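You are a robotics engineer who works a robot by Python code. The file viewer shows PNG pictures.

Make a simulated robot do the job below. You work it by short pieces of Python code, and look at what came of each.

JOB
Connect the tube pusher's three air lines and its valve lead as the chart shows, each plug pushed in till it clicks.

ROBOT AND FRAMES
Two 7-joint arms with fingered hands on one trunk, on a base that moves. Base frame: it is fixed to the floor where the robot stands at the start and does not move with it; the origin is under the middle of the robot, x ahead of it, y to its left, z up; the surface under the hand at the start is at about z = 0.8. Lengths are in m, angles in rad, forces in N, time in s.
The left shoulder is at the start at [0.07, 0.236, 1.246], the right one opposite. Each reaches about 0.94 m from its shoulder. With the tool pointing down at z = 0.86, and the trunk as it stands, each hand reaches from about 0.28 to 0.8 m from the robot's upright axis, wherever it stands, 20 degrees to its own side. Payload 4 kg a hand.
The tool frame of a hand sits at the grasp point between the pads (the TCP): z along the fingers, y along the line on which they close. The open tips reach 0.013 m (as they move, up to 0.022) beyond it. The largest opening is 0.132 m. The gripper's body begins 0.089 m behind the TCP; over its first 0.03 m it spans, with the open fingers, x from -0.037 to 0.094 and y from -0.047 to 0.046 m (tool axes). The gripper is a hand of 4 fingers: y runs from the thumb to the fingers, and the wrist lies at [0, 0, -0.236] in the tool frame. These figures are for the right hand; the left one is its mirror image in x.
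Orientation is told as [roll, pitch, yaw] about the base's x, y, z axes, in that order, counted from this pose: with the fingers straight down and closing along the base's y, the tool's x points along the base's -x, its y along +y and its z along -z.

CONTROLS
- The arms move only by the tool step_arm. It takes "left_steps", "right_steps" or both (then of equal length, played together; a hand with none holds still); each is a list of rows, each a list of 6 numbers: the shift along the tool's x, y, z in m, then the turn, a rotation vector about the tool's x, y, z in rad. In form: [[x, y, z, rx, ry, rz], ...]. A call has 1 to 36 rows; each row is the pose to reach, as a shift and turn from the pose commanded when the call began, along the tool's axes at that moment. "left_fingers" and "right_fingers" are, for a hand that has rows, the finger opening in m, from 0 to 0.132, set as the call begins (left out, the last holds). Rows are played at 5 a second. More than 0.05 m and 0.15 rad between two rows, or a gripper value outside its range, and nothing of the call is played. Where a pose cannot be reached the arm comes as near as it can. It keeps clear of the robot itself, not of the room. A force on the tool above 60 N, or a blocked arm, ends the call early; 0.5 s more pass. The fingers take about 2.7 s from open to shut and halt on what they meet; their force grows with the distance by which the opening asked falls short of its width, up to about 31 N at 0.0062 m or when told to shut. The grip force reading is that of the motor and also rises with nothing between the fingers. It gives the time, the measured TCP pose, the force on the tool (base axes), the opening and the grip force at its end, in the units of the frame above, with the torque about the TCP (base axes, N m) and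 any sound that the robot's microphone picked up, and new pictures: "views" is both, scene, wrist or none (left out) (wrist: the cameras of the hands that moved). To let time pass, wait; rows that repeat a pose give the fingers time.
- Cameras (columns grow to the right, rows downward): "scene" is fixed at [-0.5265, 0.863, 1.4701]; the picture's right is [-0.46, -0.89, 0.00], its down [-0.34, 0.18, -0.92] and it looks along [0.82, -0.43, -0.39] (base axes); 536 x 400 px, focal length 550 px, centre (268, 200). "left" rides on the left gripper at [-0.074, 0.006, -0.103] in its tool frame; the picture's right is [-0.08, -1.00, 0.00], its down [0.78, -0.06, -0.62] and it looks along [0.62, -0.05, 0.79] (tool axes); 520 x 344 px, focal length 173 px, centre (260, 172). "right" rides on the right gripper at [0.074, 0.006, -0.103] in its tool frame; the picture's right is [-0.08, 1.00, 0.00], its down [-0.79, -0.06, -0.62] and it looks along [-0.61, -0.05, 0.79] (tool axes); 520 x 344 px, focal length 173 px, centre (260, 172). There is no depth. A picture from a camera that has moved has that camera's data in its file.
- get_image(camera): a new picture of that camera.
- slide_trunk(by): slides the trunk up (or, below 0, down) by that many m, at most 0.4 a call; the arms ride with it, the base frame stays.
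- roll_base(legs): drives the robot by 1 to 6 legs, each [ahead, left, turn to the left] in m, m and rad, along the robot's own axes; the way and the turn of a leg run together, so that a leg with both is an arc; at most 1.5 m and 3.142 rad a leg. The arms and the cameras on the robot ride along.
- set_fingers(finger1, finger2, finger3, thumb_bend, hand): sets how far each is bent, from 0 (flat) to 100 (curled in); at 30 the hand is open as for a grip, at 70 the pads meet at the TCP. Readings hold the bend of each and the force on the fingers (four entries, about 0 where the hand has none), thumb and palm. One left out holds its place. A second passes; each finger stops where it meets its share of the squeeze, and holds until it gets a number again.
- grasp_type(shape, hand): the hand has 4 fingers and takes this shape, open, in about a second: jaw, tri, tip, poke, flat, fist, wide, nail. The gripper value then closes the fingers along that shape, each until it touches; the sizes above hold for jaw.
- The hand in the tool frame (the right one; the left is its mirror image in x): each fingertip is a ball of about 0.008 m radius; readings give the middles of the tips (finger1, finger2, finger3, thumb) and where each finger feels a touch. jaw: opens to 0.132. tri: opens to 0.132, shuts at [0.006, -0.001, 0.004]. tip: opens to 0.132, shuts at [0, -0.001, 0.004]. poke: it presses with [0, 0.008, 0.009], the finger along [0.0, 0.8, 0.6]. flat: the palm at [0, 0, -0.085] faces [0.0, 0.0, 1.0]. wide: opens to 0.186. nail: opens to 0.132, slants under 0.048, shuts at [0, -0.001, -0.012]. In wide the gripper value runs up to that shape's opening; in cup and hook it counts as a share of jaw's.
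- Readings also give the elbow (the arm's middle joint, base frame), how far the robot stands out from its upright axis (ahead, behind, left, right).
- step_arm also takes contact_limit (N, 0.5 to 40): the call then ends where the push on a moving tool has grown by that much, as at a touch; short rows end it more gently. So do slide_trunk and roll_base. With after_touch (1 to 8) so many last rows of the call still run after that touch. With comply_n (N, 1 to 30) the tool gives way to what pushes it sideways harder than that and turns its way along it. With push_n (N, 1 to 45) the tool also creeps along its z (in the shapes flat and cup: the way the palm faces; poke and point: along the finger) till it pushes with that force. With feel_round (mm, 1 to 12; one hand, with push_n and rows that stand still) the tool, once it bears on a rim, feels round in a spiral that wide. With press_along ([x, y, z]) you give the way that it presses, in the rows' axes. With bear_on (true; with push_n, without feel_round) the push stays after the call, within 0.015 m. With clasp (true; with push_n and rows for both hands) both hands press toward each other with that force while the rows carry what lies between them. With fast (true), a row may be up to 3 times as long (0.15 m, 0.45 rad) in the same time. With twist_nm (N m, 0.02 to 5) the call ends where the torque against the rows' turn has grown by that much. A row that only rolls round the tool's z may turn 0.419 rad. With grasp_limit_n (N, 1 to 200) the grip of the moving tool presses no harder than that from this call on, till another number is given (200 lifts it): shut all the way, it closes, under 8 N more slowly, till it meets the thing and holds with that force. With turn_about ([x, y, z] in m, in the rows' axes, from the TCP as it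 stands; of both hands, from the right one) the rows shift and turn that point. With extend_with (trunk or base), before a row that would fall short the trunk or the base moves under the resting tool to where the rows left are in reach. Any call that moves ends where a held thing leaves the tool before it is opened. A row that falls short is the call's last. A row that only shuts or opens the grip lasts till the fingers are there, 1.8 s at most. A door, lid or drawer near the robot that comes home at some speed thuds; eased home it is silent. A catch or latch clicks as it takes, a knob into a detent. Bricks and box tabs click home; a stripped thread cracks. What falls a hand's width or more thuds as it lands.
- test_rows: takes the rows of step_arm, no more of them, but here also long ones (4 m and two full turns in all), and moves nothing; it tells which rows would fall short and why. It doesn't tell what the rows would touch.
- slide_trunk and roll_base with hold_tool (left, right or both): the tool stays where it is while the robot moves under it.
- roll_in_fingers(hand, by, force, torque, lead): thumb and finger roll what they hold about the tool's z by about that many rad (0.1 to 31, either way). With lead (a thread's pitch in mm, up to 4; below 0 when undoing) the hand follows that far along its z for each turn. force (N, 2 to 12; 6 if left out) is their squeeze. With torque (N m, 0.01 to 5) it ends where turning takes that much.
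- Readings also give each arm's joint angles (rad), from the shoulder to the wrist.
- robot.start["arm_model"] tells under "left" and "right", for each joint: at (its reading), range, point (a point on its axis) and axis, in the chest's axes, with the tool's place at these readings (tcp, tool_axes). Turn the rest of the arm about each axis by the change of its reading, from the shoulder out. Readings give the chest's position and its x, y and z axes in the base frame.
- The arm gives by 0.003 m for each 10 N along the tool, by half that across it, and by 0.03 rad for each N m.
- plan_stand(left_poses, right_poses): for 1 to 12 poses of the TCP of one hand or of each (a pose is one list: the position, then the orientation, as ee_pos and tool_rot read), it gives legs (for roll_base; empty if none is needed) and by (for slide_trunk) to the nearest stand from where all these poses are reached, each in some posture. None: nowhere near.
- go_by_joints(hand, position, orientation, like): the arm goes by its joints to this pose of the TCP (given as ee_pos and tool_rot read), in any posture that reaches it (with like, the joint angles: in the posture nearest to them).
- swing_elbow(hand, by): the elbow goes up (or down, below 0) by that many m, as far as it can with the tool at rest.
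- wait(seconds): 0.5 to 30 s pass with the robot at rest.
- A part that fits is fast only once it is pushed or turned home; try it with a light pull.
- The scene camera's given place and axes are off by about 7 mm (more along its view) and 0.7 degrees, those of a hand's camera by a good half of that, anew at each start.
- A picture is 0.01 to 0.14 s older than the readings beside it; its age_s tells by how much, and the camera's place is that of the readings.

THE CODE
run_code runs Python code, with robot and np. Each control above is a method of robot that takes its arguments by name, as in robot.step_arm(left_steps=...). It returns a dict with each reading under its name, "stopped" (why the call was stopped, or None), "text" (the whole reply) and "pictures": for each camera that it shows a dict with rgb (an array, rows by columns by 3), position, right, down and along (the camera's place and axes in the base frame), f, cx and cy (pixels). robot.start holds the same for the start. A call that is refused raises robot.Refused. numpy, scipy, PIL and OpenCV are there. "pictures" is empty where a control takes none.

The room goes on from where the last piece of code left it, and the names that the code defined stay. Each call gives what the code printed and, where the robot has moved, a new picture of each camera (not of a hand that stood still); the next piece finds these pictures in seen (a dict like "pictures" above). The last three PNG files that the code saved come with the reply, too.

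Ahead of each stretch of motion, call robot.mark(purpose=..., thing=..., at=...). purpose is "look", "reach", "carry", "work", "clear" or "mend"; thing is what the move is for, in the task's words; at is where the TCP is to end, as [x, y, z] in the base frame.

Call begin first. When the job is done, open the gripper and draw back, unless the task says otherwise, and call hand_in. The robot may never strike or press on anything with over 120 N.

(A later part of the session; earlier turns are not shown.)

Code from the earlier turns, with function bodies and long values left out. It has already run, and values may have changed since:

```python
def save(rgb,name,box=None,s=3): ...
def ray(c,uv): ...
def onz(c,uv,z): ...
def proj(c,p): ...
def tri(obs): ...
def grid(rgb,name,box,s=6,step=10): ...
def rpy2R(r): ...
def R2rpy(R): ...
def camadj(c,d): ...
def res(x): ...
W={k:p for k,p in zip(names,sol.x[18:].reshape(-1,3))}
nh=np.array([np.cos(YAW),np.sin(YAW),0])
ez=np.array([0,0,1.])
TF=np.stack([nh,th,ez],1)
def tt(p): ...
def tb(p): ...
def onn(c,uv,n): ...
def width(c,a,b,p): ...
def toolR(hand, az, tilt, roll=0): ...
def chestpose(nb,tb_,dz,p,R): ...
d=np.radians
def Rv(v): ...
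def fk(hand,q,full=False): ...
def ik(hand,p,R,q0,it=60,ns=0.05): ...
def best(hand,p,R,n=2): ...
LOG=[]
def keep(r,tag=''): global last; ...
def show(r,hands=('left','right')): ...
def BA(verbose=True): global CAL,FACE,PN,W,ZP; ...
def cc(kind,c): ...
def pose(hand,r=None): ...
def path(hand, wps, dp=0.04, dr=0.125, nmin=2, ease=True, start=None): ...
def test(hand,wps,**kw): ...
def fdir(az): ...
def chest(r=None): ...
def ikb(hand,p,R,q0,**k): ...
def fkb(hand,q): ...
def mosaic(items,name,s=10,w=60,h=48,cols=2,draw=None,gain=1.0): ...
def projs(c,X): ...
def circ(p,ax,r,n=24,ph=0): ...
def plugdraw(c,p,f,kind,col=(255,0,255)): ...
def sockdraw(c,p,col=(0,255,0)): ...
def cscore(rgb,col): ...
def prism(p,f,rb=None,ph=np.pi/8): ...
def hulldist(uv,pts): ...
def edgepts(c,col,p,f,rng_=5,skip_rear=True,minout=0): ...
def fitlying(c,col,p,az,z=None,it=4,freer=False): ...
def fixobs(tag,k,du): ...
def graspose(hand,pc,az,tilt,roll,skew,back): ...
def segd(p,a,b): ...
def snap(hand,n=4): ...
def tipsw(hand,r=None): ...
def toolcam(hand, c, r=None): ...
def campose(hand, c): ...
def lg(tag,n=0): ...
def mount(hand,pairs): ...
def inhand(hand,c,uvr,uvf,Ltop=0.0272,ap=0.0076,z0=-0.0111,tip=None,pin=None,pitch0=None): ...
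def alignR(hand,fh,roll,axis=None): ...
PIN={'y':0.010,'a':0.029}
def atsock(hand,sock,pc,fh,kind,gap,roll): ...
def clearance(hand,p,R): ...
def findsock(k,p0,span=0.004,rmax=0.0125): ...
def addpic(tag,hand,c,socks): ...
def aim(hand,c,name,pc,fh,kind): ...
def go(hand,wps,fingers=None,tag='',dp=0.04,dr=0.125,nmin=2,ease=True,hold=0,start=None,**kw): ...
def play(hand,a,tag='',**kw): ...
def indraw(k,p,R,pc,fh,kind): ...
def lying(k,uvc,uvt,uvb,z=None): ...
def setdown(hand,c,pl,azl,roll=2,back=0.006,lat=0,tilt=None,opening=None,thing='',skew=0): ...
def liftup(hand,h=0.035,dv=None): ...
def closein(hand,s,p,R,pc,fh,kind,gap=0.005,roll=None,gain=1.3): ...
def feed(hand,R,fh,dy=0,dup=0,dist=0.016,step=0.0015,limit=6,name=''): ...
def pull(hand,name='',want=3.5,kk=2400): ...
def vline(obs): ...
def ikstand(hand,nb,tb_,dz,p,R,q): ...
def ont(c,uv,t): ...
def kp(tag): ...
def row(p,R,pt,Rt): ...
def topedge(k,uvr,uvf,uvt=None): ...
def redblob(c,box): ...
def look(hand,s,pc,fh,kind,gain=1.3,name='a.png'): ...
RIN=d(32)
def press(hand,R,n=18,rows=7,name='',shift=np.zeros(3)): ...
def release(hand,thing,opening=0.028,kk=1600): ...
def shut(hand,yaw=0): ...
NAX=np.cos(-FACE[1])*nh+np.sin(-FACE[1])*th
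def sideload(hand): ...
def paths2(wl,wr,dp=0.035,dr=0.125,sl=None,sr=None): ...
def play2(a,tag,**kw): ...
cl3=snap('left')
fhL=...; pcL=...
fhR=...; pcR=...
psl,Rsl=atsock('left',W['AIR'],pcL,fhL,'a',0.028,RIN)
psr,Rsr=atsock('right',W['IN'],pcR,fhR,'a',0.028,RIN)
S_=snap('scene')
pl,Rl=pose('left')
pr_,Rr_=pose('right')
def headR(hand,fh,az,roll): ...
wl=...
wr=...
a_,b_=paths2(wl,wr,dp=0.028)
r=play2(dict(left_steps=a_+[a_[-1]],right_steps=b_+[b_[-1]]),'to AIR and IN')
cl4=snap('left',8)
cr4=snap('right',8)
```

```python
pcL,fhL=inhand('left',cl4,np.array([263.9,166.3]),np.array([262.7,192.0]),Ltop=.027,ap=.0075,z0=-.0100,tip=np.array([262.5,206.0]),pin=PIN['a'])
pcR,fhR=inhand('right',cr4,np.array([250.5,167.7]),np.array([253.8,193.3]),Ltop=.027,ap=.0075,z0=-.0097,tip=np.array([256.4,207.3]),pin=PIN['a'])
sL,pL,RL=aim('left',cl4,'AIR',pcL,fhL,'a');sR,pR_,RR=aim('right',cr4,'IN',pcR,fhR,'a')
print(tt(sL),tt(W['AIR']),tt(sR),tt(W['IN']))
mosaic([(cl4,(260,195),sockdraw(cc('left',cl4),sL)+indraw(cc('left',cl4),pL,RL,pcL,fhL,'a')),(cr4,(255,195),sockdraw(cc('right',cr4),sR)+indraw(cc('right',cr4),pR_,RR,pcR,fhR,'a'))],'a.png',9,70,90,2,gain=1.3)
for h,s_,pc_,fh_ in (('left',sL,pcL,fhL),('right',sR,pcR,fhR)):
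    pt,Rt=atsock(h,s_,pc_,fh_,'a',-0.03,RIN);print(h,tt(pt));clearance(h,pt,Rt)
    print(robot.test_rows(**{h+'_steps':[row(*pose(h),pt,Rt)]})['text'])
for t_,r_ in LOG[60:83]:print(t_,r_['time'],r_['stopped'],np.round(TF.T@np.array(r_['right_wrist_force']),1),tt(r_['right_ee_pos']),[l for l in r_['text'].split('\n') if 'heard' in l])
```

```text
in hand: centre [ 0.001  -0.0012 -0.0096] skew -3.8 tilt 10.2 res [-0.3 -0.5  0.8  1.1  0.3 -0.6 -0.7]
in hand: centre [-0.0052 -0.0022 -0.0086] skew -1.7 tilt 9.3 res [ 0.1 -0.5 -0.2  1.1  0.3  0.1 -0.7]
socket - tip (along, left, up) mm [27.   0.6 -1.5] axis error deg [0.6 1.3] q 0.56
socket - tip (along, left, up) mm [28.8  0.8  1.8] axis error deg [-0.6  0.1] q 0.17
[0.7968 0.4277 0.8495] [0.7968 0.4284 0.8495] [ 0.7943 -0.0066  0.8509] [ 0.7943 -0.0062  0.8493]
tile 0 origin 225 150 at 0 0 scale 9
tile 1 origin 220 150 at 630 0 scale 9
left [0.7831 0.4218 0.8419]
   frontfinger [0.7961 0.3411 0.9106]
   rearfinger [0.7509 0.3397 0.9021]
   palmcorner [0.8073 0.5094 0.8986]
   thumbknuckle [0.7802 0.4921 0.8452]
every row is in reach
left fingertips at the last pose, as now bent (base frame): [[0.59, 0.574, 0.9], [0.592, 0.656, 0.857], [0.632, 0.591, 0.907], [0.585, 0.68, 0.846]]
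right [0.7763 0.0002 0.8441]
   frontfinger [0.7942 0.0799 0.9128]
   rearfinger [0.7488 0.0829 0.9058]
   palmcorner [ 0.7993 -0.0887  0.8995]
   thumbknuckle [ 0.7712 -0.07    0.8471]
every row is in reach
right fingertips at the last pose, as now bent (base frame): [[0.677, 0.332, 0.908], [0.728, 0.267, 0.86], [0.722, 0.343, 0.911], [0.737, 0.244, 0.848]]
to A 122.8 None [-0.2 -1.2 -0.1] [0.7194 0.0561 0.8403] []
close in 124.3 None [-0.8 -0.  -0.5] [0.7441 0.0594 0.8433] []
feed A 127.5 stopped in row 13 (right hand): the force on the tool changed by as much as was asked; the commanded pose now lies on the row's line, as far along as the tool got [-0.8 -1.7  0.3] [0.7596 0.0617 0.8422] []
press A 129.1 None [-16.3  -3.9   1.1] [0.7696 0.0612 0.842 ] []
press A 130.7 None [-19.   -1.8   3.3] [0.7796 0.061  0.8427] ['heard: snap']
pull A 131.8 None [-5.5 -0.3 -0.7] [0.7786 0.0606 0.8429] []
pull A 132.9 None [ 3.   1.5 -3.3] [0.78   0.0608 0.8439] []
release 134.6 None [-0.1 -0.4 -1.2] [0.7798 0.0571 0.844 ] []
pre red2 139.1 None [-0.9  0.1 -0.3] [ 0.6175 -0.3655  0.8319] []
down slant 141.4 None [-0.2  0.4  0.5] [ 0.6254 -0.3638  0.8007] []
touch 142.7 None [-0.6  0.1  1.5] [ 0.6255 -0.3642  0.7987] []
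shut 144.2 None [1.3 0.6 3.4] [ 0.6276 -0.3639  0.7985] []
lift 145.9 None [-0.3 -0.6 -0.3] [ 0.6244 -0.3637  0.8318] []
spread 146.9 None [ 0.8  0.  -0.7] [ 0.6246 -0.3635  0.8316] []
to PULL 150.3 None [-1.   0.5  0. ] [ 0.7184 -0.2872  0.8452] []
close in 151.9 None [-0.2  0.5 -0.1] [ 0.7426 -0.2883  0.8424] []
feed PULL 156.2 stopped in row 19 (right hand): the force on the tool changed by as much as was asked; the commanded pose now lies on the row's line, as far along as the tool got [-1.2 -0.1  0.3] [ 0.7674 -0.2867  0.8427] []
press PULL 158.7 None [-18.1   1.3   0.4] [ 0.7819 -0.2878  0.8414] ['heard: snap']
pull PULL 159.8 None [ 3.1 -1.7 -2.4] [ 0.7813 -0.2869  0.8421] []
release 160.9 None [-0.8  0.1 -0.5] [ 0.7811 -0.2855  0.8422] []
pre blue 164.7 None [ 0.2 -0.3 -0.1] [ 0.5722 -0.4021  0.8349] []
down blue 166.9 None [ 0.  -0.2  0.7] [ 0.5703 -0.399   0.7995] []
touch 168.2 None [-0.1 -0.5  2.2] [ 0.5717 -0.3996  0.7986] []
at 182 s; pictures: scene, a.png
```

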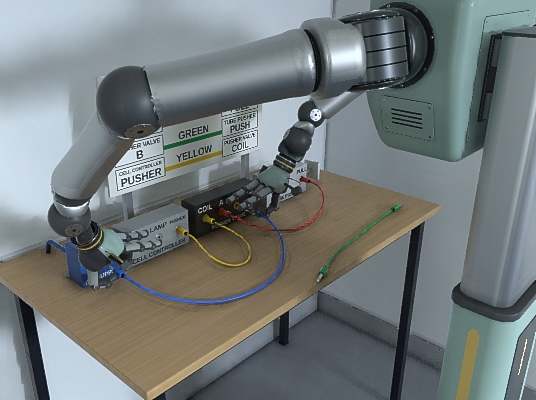

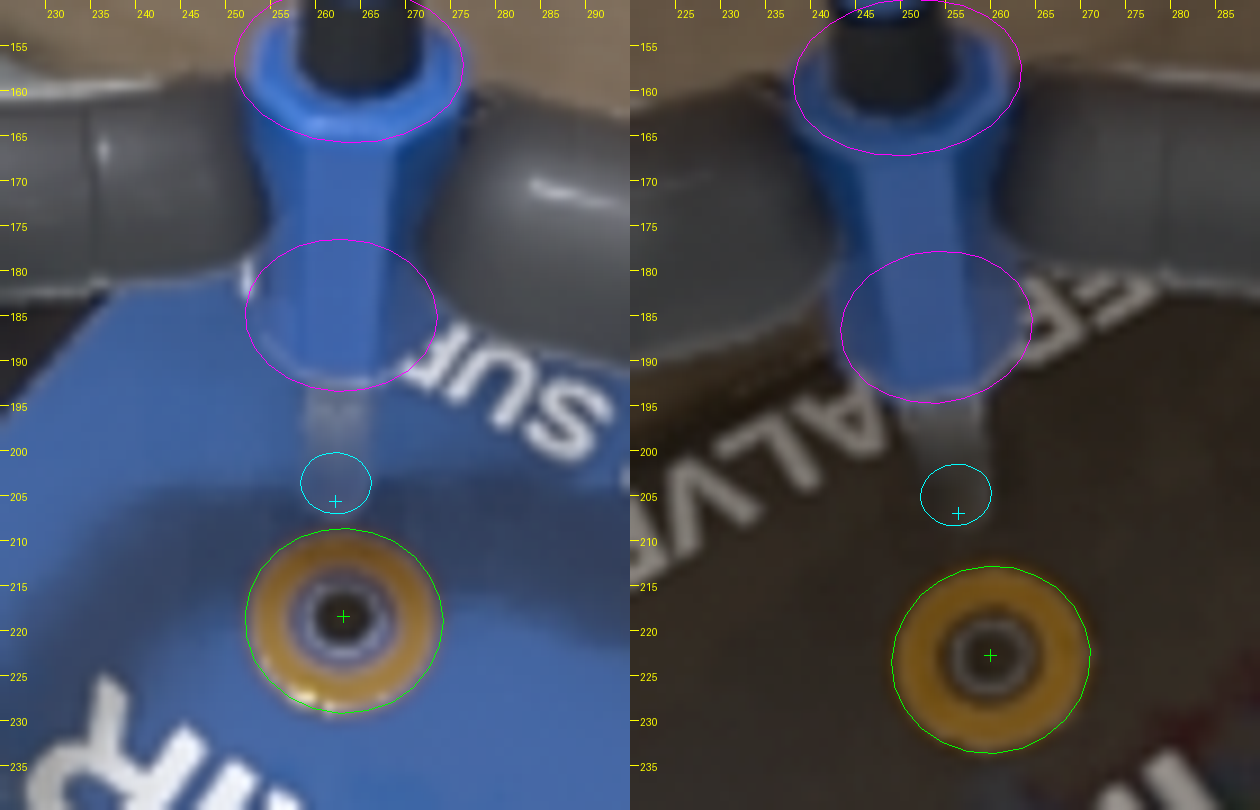

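```python
ptl,Rtl=atsock('left',sL,pcL,fhL,'a',0.004,RIN);ptr,Rtr=atsock('right',sR,pcR,fhR,'a',0.004,RIN)
a_,b_=paths2([(ptl,Rtl)],[(ptr,Rtr)],dp=0.009,sl=(pL,RL),sr=(pR_,RR))
r=play2(dict(left_steps=a_+[a_[-1]],right_steps=b_+[b_[-1]]),'close in')
cl5,kl5,pL,RL=look('left',sL,pcL,fhL,'a',1.5,'a.png')
cr5,kr5,pR_,RR=look('right',sR,pcR,fhR,'a',1.8,'b.png')
```

```text
6 rows, t 183.4 stopped None
  left tcp [0.7483 0.4219 0.8421] F [ 0.3 -0.  -0.3] open 0.104 ff [0.0, 14.8, 0.0, 0.0, 14.8, 0.1] q [1.347, 0.949, -2.121, 1.105, -0.454, 0.648, 0.403] tips z [0.8998 0.8559 0.9067 0.8443]
  right tcp [0.744  0.0013 0.8446] F [-1.1 -0.7 -1. ] open 0.1071 ff [0.1, 14.2, 0.1, 0.0, 14.3, 0.0] q [1.319, 0.499, -1.995, 1.44, -0.456, 0.042, 0.932] tips z [0.9059 0.859  0.9108 0.8472]
socket - tip [ 5.5  1.4 -0.2] px sock [263.603  209.5513] tip [262.2509 205.7215] axis at face [262.1526 208.9208]
tile 0 origin 218 150 at 0 0 scale 13
socket - tip [ 3.1 -0.1 -0.8] px sock [256.1838 208.2027] tip [256.453  207.0106] axis at face [256.6606 208.8101]
tile 0 origin 218 150 at 0 0 scale 13
at 184 s; pictures: scene, right, left, a.png, b.png
```

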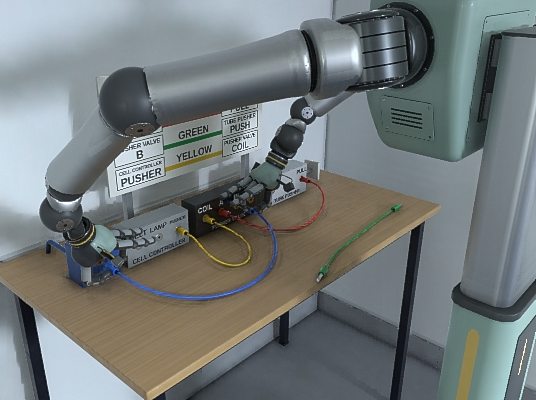

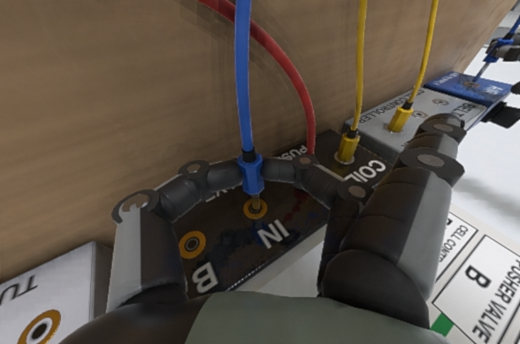

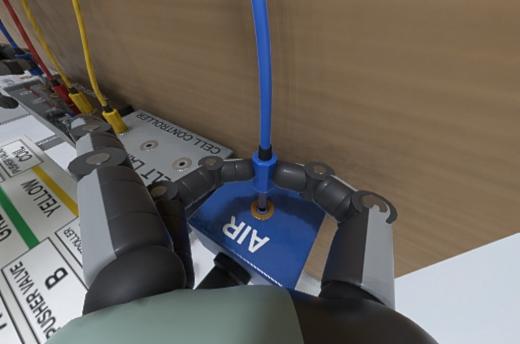

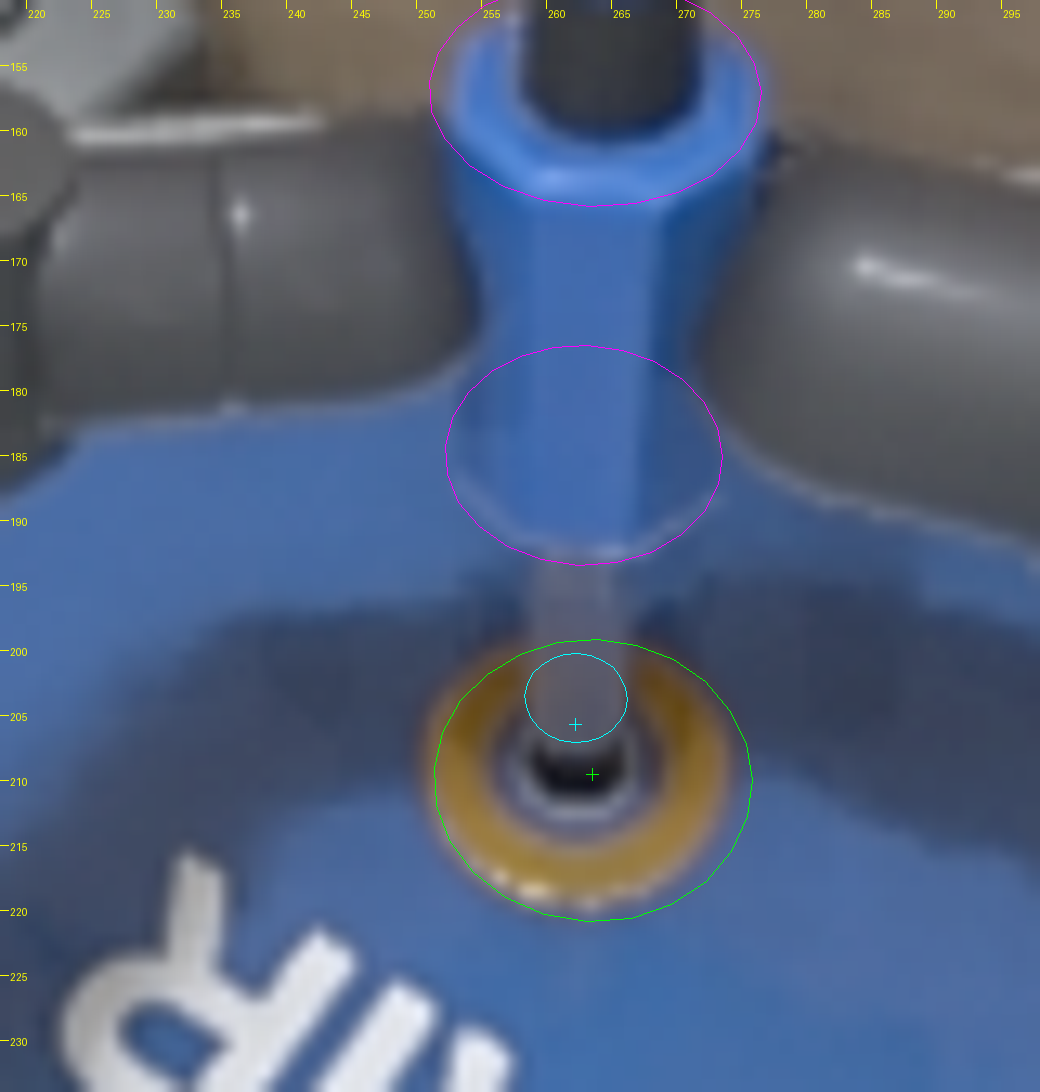

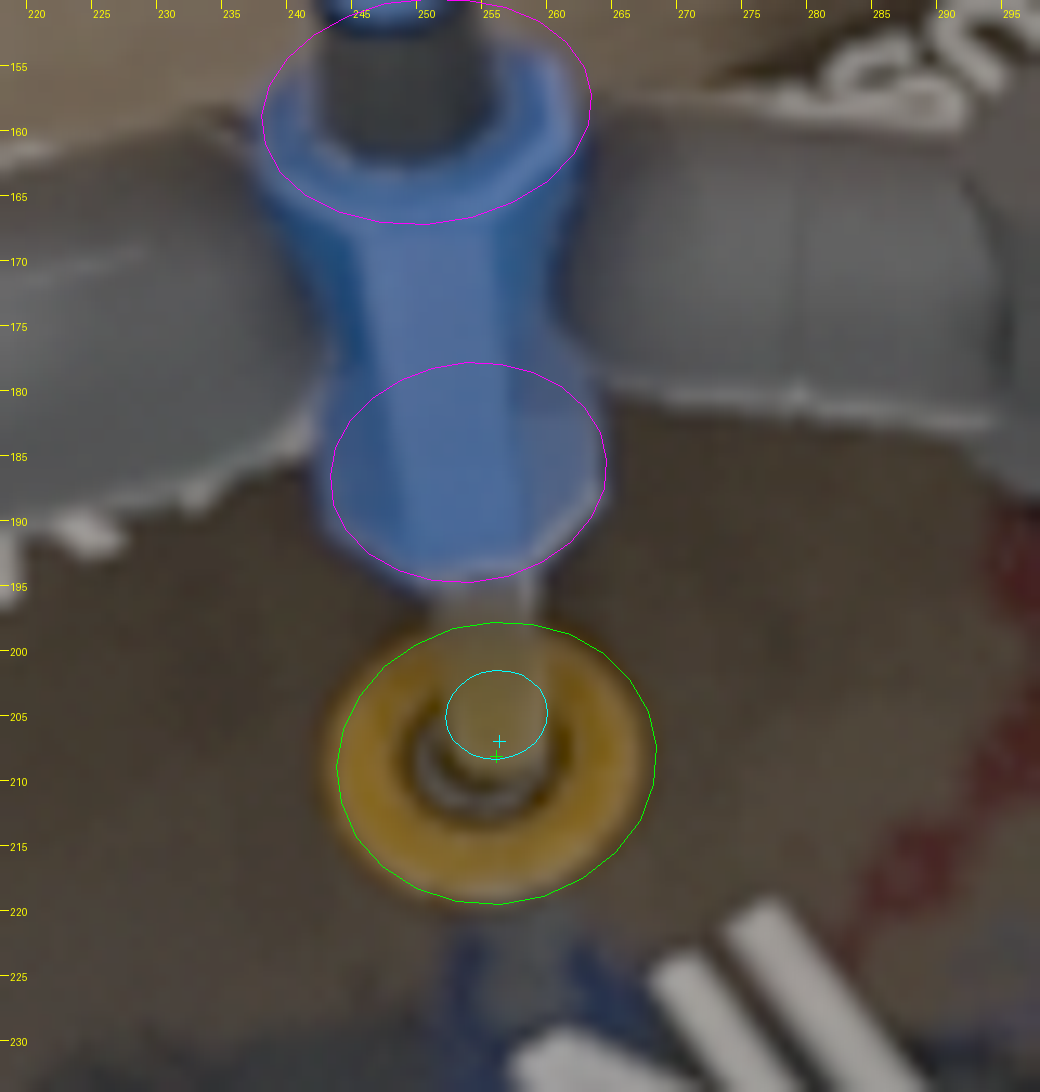

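```python
robot.mark(purpose='work',thing='blue plug into valve IN',at=[float(x) for x in pR_+NAX*0.034])
r=feed('right',RR,fhR,-0.0012,-0.0006,dist=.036,step=.0018,name='IN')
cr6,kr6,pR_,RR=look('right',sR,pcR,fhR,'a',1.8,'b.png')
```

```text
21 rows, t 187.5 stopped stopped in row 17 (right hand): the force on the tool changed by as much as was asked; the commanded pose now lies on the row's line, as far along as the tool got
 tcp [0.7661 0.0014 0.8424] F [-1.6 -0.2 -0.2] M [-0.01 -0.02 -0.05] open 0.1071 ff [0.1, 14.4, 0.0, 0.1, 14.4, 0.0] q [1.314, 0.459, -1.981, 1.342, -0.469, 0.098, 0.915]
 touch [None, [0.0005, 0.006, -0.011], None, [0.0, -0.0093, -0.0116]]
  > stopped in row 17 (right hand): the force on the tool changed by as much as was asked; the commanded pose now lies on the row's line, as far along as the tool got
socket - tip [-20.   -1.4   1.8] px sock [254.4511 196.2257] tip [256.453  207.0106] axis at face [254.92   193.7234]
tile 0 origin 218 150 at 0 0 scale 13
at 188 s; pictures: scene, right, b.png
```

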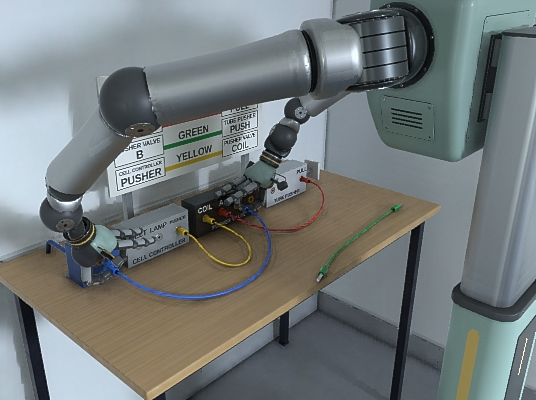

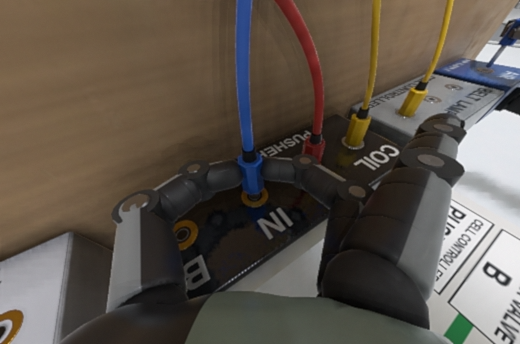

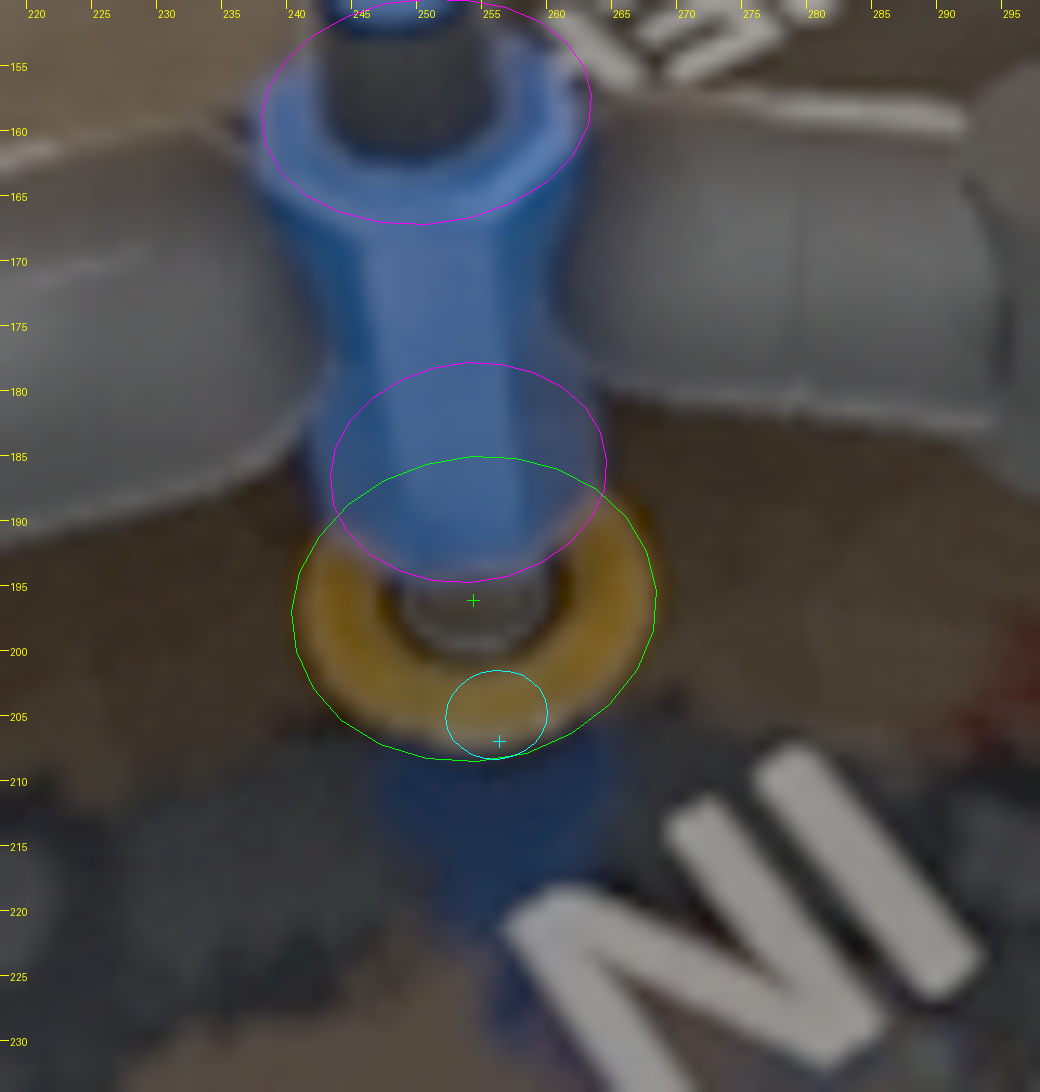

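```python
r=press('right',RR,n=21,rows=8,name='IN',shift=RR.T@(ez*0.0008))
cr7,kr7,pR_,RR=look('right',sR,pcR,fhR,'a',1.8,'b.png')
```

```text
8 rows, t 189.4 stopped None
 tcp [0.7804 0.0015 0.8424] F [-16.8  -0.4   1.4] M [-0.03 -0.13 -0.12] open 0.1064 ff [0.0, 15.6, 0.0, 0.0, 15.3, 0.0] q [1.309, 0.422, -1.976, 1.253, -0.482, 0.162, 0.895]
 meanF [-12.8   0.6   1.8]
 touch [None, [-0.0002, 0.0057, -0.0108], None, [-0.0005, -0.0091, -0.0127]]
  > heard: snap
socket - tip [-31.9  -0.8   2.7] px sock [254.7059 187.1775] tip [256.453  207.0106] axis at face [253.8463 184.4167]
tile 0 origin 218 150 at 0 0 scale 13
at 190 s; pictures: scene, right, b.png
```

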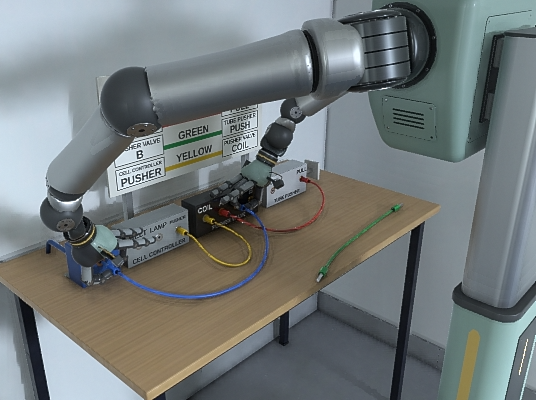

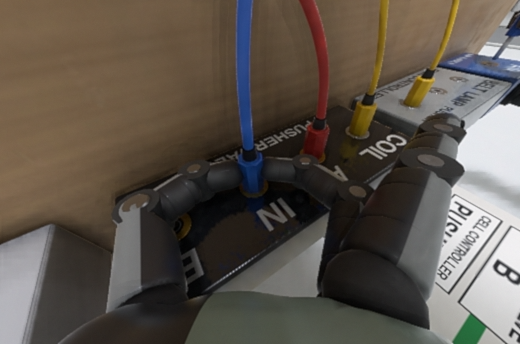

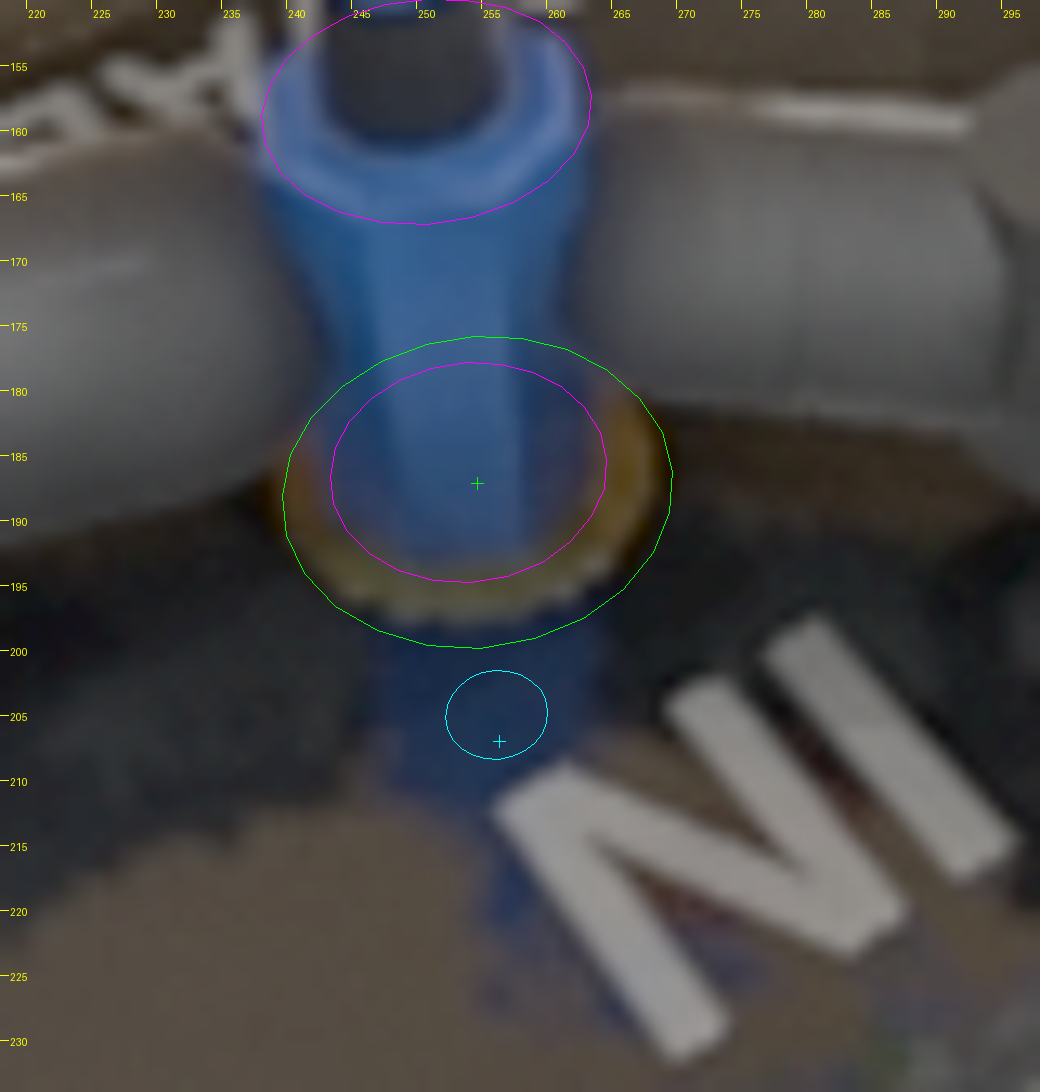

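```python
r=pull('right','IN',want=3.5,kk=1700)
cr8=snap('right');mosaic([(cr7,(254,185)),(cr8,(254,185))],'b.png',9,60,60,2,gain=1.8)
cl5,kl5,pL,RL=look('left',sL,pcL,fhL,'a',1.5,'a.png')
```

```text
5 rows, t 191.4 stopped None
 tcp [0.7786 0.0017 0.8418] F [ 4.4 -0.7  0.2] M [ 0.02  0.02 -0.01] open 0.1065 ff [0.0, 14.3, 0.0, 0.0, 14.2, 0.1] q [1.309, 0.442, -1.97, 1.292, -0.478, 0.131, 0.897]
 touch [None, [0.0006, 0.0056, -0.0105], None, [0.0002, -0.0093, -0.0118]]
 drew back 12.0 moved [-1.7  0.2 -0.6]
tile 0 origin 224 155 at 0 0 scale 9
tile 1 origin 224 155 at 540 0 scale 9
socket - tip [3.9 0.2 0.6] px sock [262.0545 208.6293] tip [262.2509 205.7215] axis at face [262.1802 208.0223]
tile 0 origin 218 150 at 0 0 scale 13
at 191 s; pictures: scene, b.png, a.png
```

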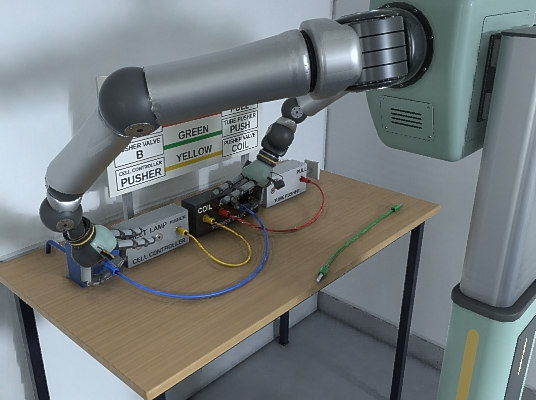

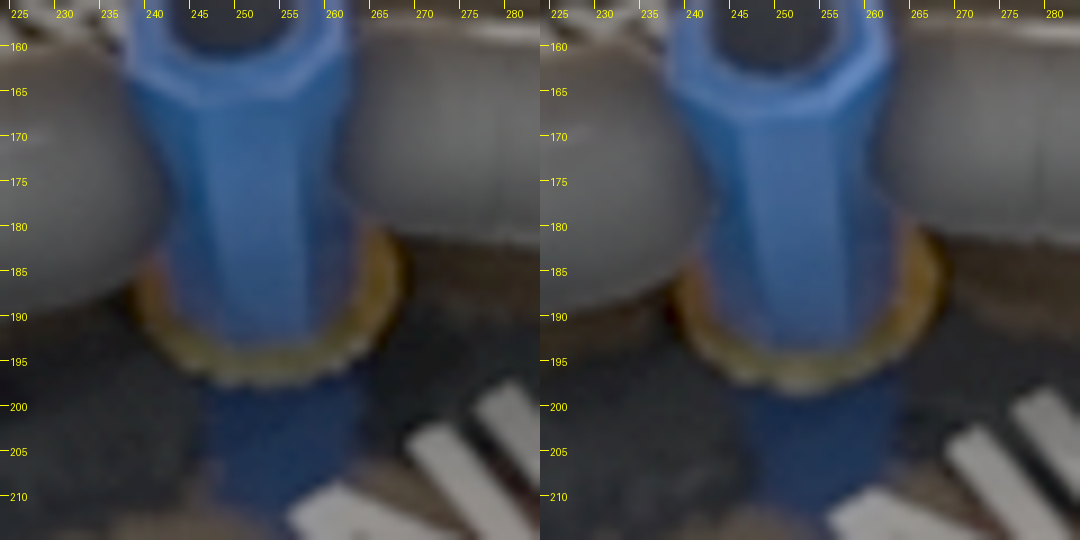

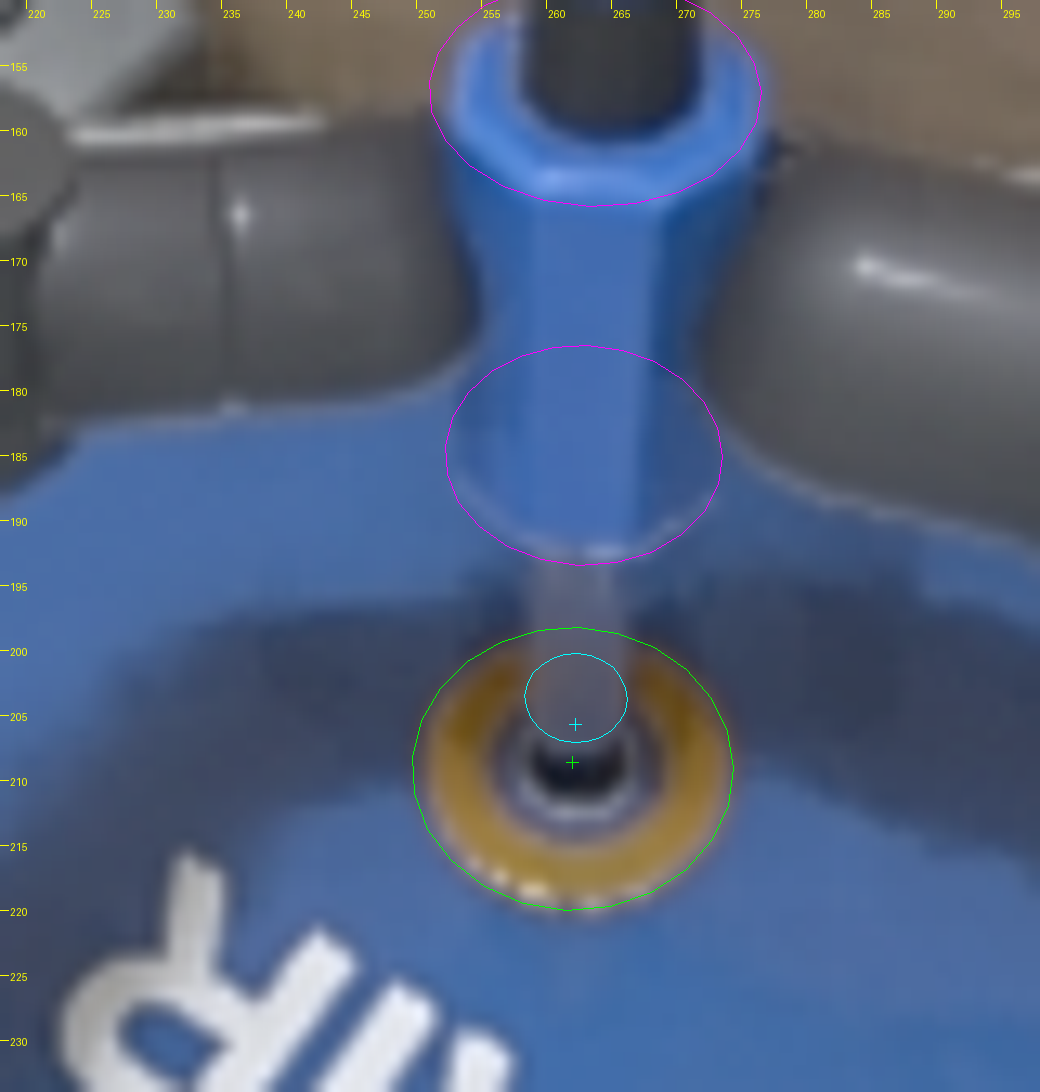

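```python
r=release('right','blue plug in valve IN')
kS=kp('S');
kS2=dict(kS,rgb=S_['rgb'])
mosaic([(kS2,(95,255)),(cl5,(245,255))],'a.png',7,90,90,2,gain=1.6)
kl4=cc('left',cl4)
mosaic([(cl3,(45,230)),(cl4,(245,255))],'b.png',7,90,90,2,gain=1.6)
```

```text
3 rows, t 193.1 stopped None
 tcp [0.7795 0.0013 0.843 ] F [ 0.1 -0.  -0.7] M [ 0.02 -0.01  0.01] open 0.0282 ff [0.0, 0.1, 0.0, 0.1, 0.0, 0.0] q [1.309, 0.438, -1.969, 1.281, -0.482, 0.14, 0.895]
 meanF [ 0.1 -0.1  0.2]
tile 0 origin 50 210 at 0 0 scale 7
tile 1 origin 200 210 at 630 0 scale 7
tile 0 origin 0 185 at 0 0 scale 7
tile 1 origin 200 210 at 630 0 scale 7
at 193 s; pictures: scene, right, a.png, b.png
```

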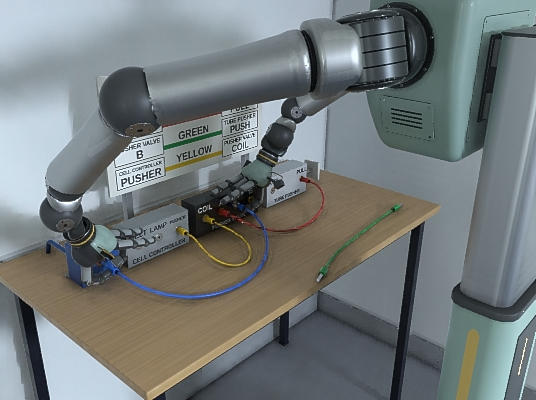

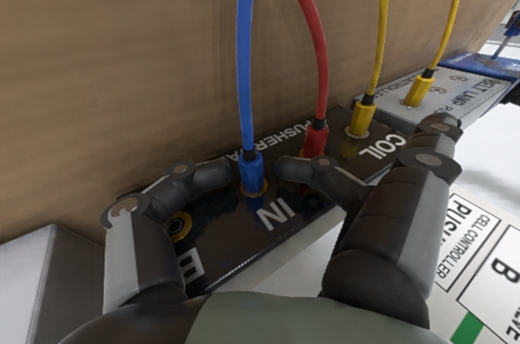

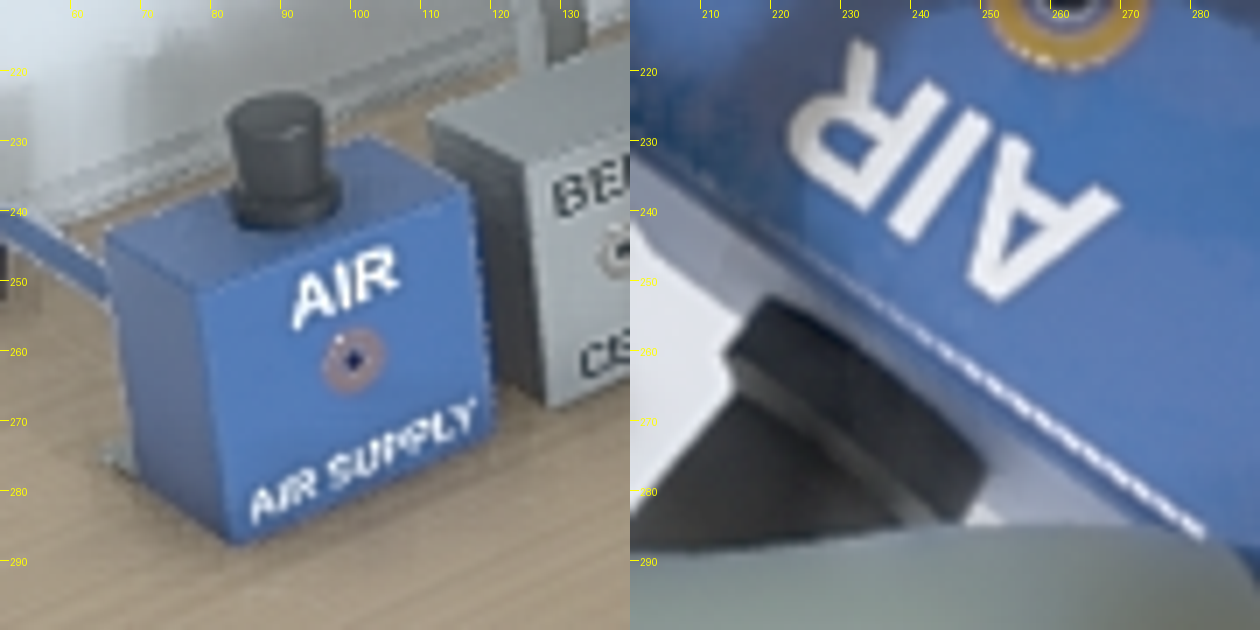

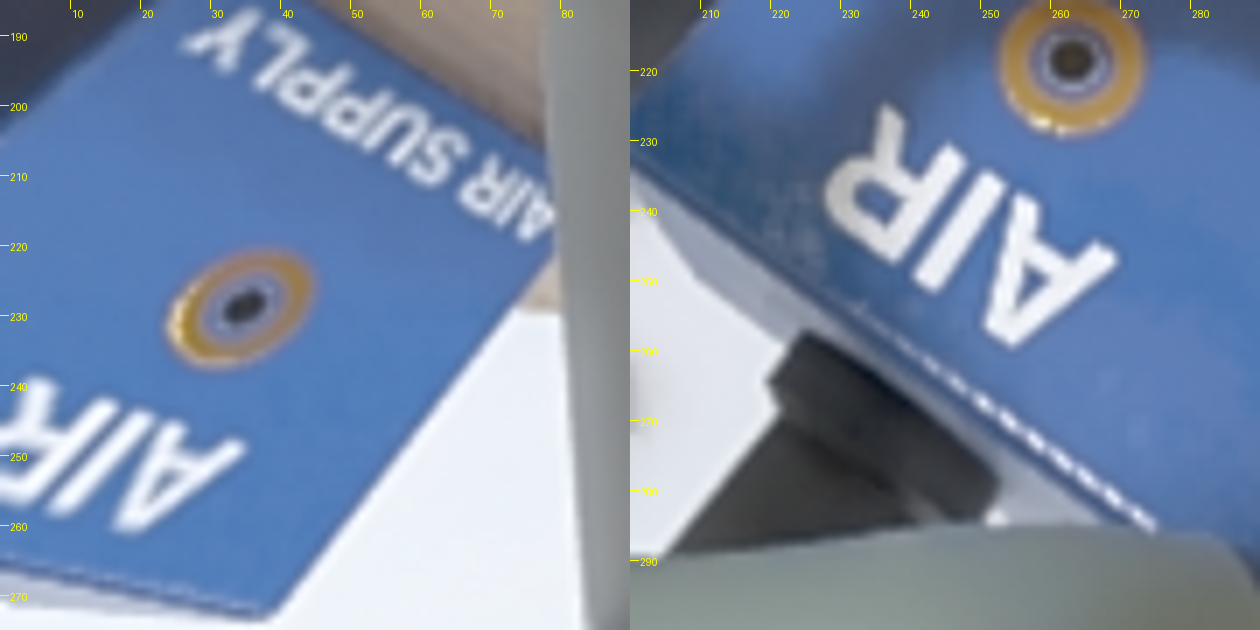

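```python
def onN(k,uv,n0):
    o=np.array(k['position']);v=ray(k,uv);v=v[1] if isinstance(v,tuple) else v
    return o+v*((n0-o@nh)/(v@nh))
for nm,uv in dict(FLtop=(78.8,251.8),FRtop=(116.8,237.0),FLbot=(83.5,287.8),FRbot=(120.5,271.5),sock=(100.5,261.2)).items():print(nm,tt(onN(kS,uv,0.797)))
zt=tt(onN(kS,(78.8,251.8),0.797))[2]
for nm,uv in dict(BL=(65.3,243.2),BR=(102,228.8),knobbase=(91.0,238.5)).items():print(nm,tt(onz(kS,uv,zt)))
kb=tt(onz(kS,(91.0,238.5),zt));print('top',tt(onN(kS,(89.3,226.5),kb[0])),'r',7.2/550*np.linalg.norm(tb(kb)-kS['position']))
pt,Rt=atsock('left',sL,pcL,fhL,'a',-0.033,RIN)
for z_ in np.arange(0.89,0.94,0.01):
    v=Rt.T@(tb([kb[0]-0.016,kb[1],z_])-pt);print(round(z_,3),np.round(v,4))
```

```text
FLtop [0.797  0.4762 0.8932]
FRtop [0.797  0.38   0.8932]
FLbot [0.797  0.477  0.8026]
FRbot [0.797  0.38   0.8024]
sock [0.797  0.4279 0.8499]
BL [0.8545 0.4753 0.8932]
BR [0.8583 0.3792 0.8932]
knobbase [0.8332 0.424  0.8932]
top [0.8332 0.4244 0.9236] r 0.017186555151632768
0.89 [ 0.0395  0.0208 -0.036 ]
0.9 [ 0.0414  0.026  -0.0443]
0.91 [ 0.0432  0.0312 -0.0527]
0.92 [ 0.0451  0.0364 -0.061 ]
0.93 [ 0.0469  0.0416 -0.0694]
at 193 s; pictures: none, as the robot has not moved
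```

```python
robot.mark(purpose='work',thing='blue plug into air supply AIR',at=[float(x) for x in pL+NAX*0.035])
r=feed('left',RL,fhL,-0.0002,0.0,dist=.036,step=.0018,name='AIR')
cl6,kl6,pL,RL=look('left',sL,pcL,fhL,'a',1.5,'a.png')
```

```text
21 rows, t 196.4 stopped stopped in row 14 (left hand): the force on the tool changed by as much as was asked; the commanded pose now lies on the row's line, as far along as the tool got
 tcp [0.7662 0.422  0.8421] F [ 0.8 -0.6 -0.3] M [0.01 0.03 0.04] open 0.1047 ff [0.0, 14.8, 0.0, 0.0, 14.8, 0.0] q [1.335, 0.897, -2.114, 1.018, -0.461, 0.689, 0.405]
 touch [None, [0.0, 0.006, -0.0113], None, [0.0, -0.0087, -0.0119]]
  > stopped in row 14 (left hand): the force on the tool changed by as much as was asked; the commanded pose now lies on the row's line, as far along as the tool got
socket - tip [-12.9   1.3  -0.6] px sock [264.0593 197.5437] tip [262.2509 205.7215] axis at face [262.5049 197.4511]
tile 0 origin 218 150 at 0 0 scale 13
at 196 s; pictures: scene, left, a.png
```

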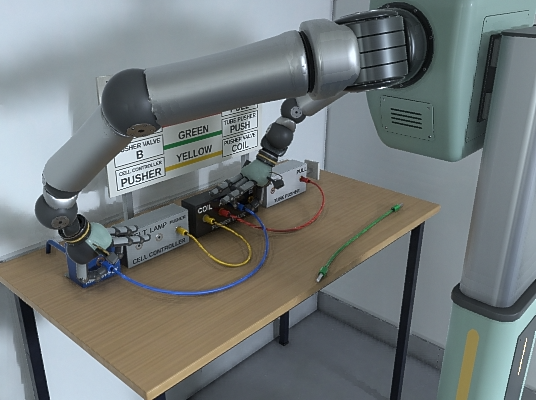

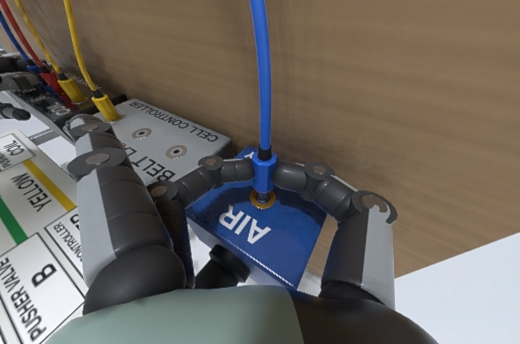

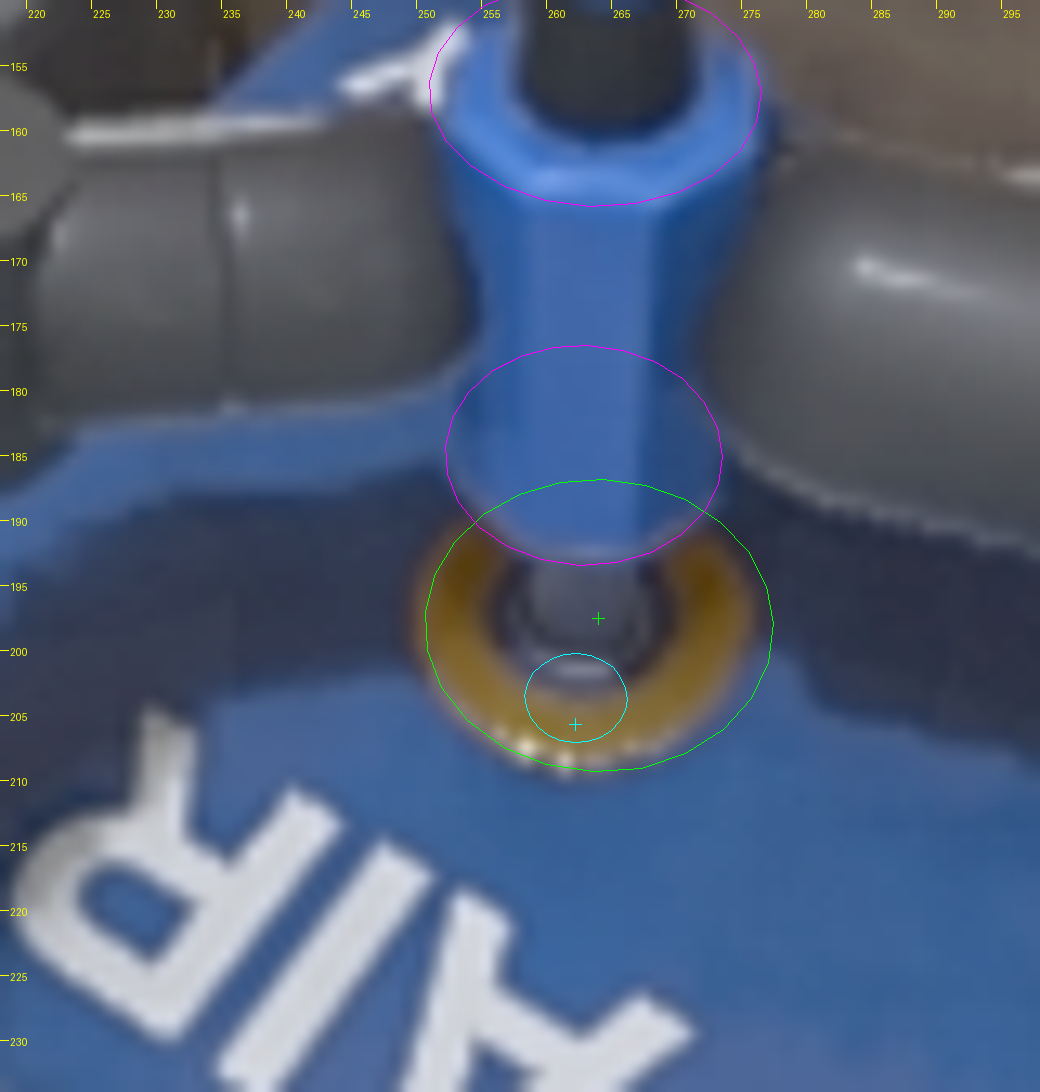

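```python
r=press('left',RL,n=21,rows=9,name='AIR')
cl7,kl7,pL,RL=look('left',sL,pcL,fhL,'a',1.5,'a.png')
```

```text
9 rows, t 198.7 stopped None
 tcp [0.7844 0.4218 0.8408] F [-11.2  -0.3   2.6] M [ 0.04 -0.15  0.08] open 0.1037 ff [0.1, 16.1, 0.0, 0.0, 14.4, 0.0] q [1.316, 0.824, -2.115, 0.895, -0.468, 0.754, 0.41]
 meanF [-11.   -0.4   2.7]
 touch [None, [0.0009, 0.006, -0.0112], None, [-0.0003, -0.0099, -0.0126]]
  > heard: snap
socket - tip [-29.1   0.7  -0.6] px sock [263.9318 184.9533] tip [262.2509 205.7215] axis at face [262.8756 185.3853]
tile 0 origin 218 150 at 0 0 scale 13
at 199 s; pictures: scene, left, a.png
```

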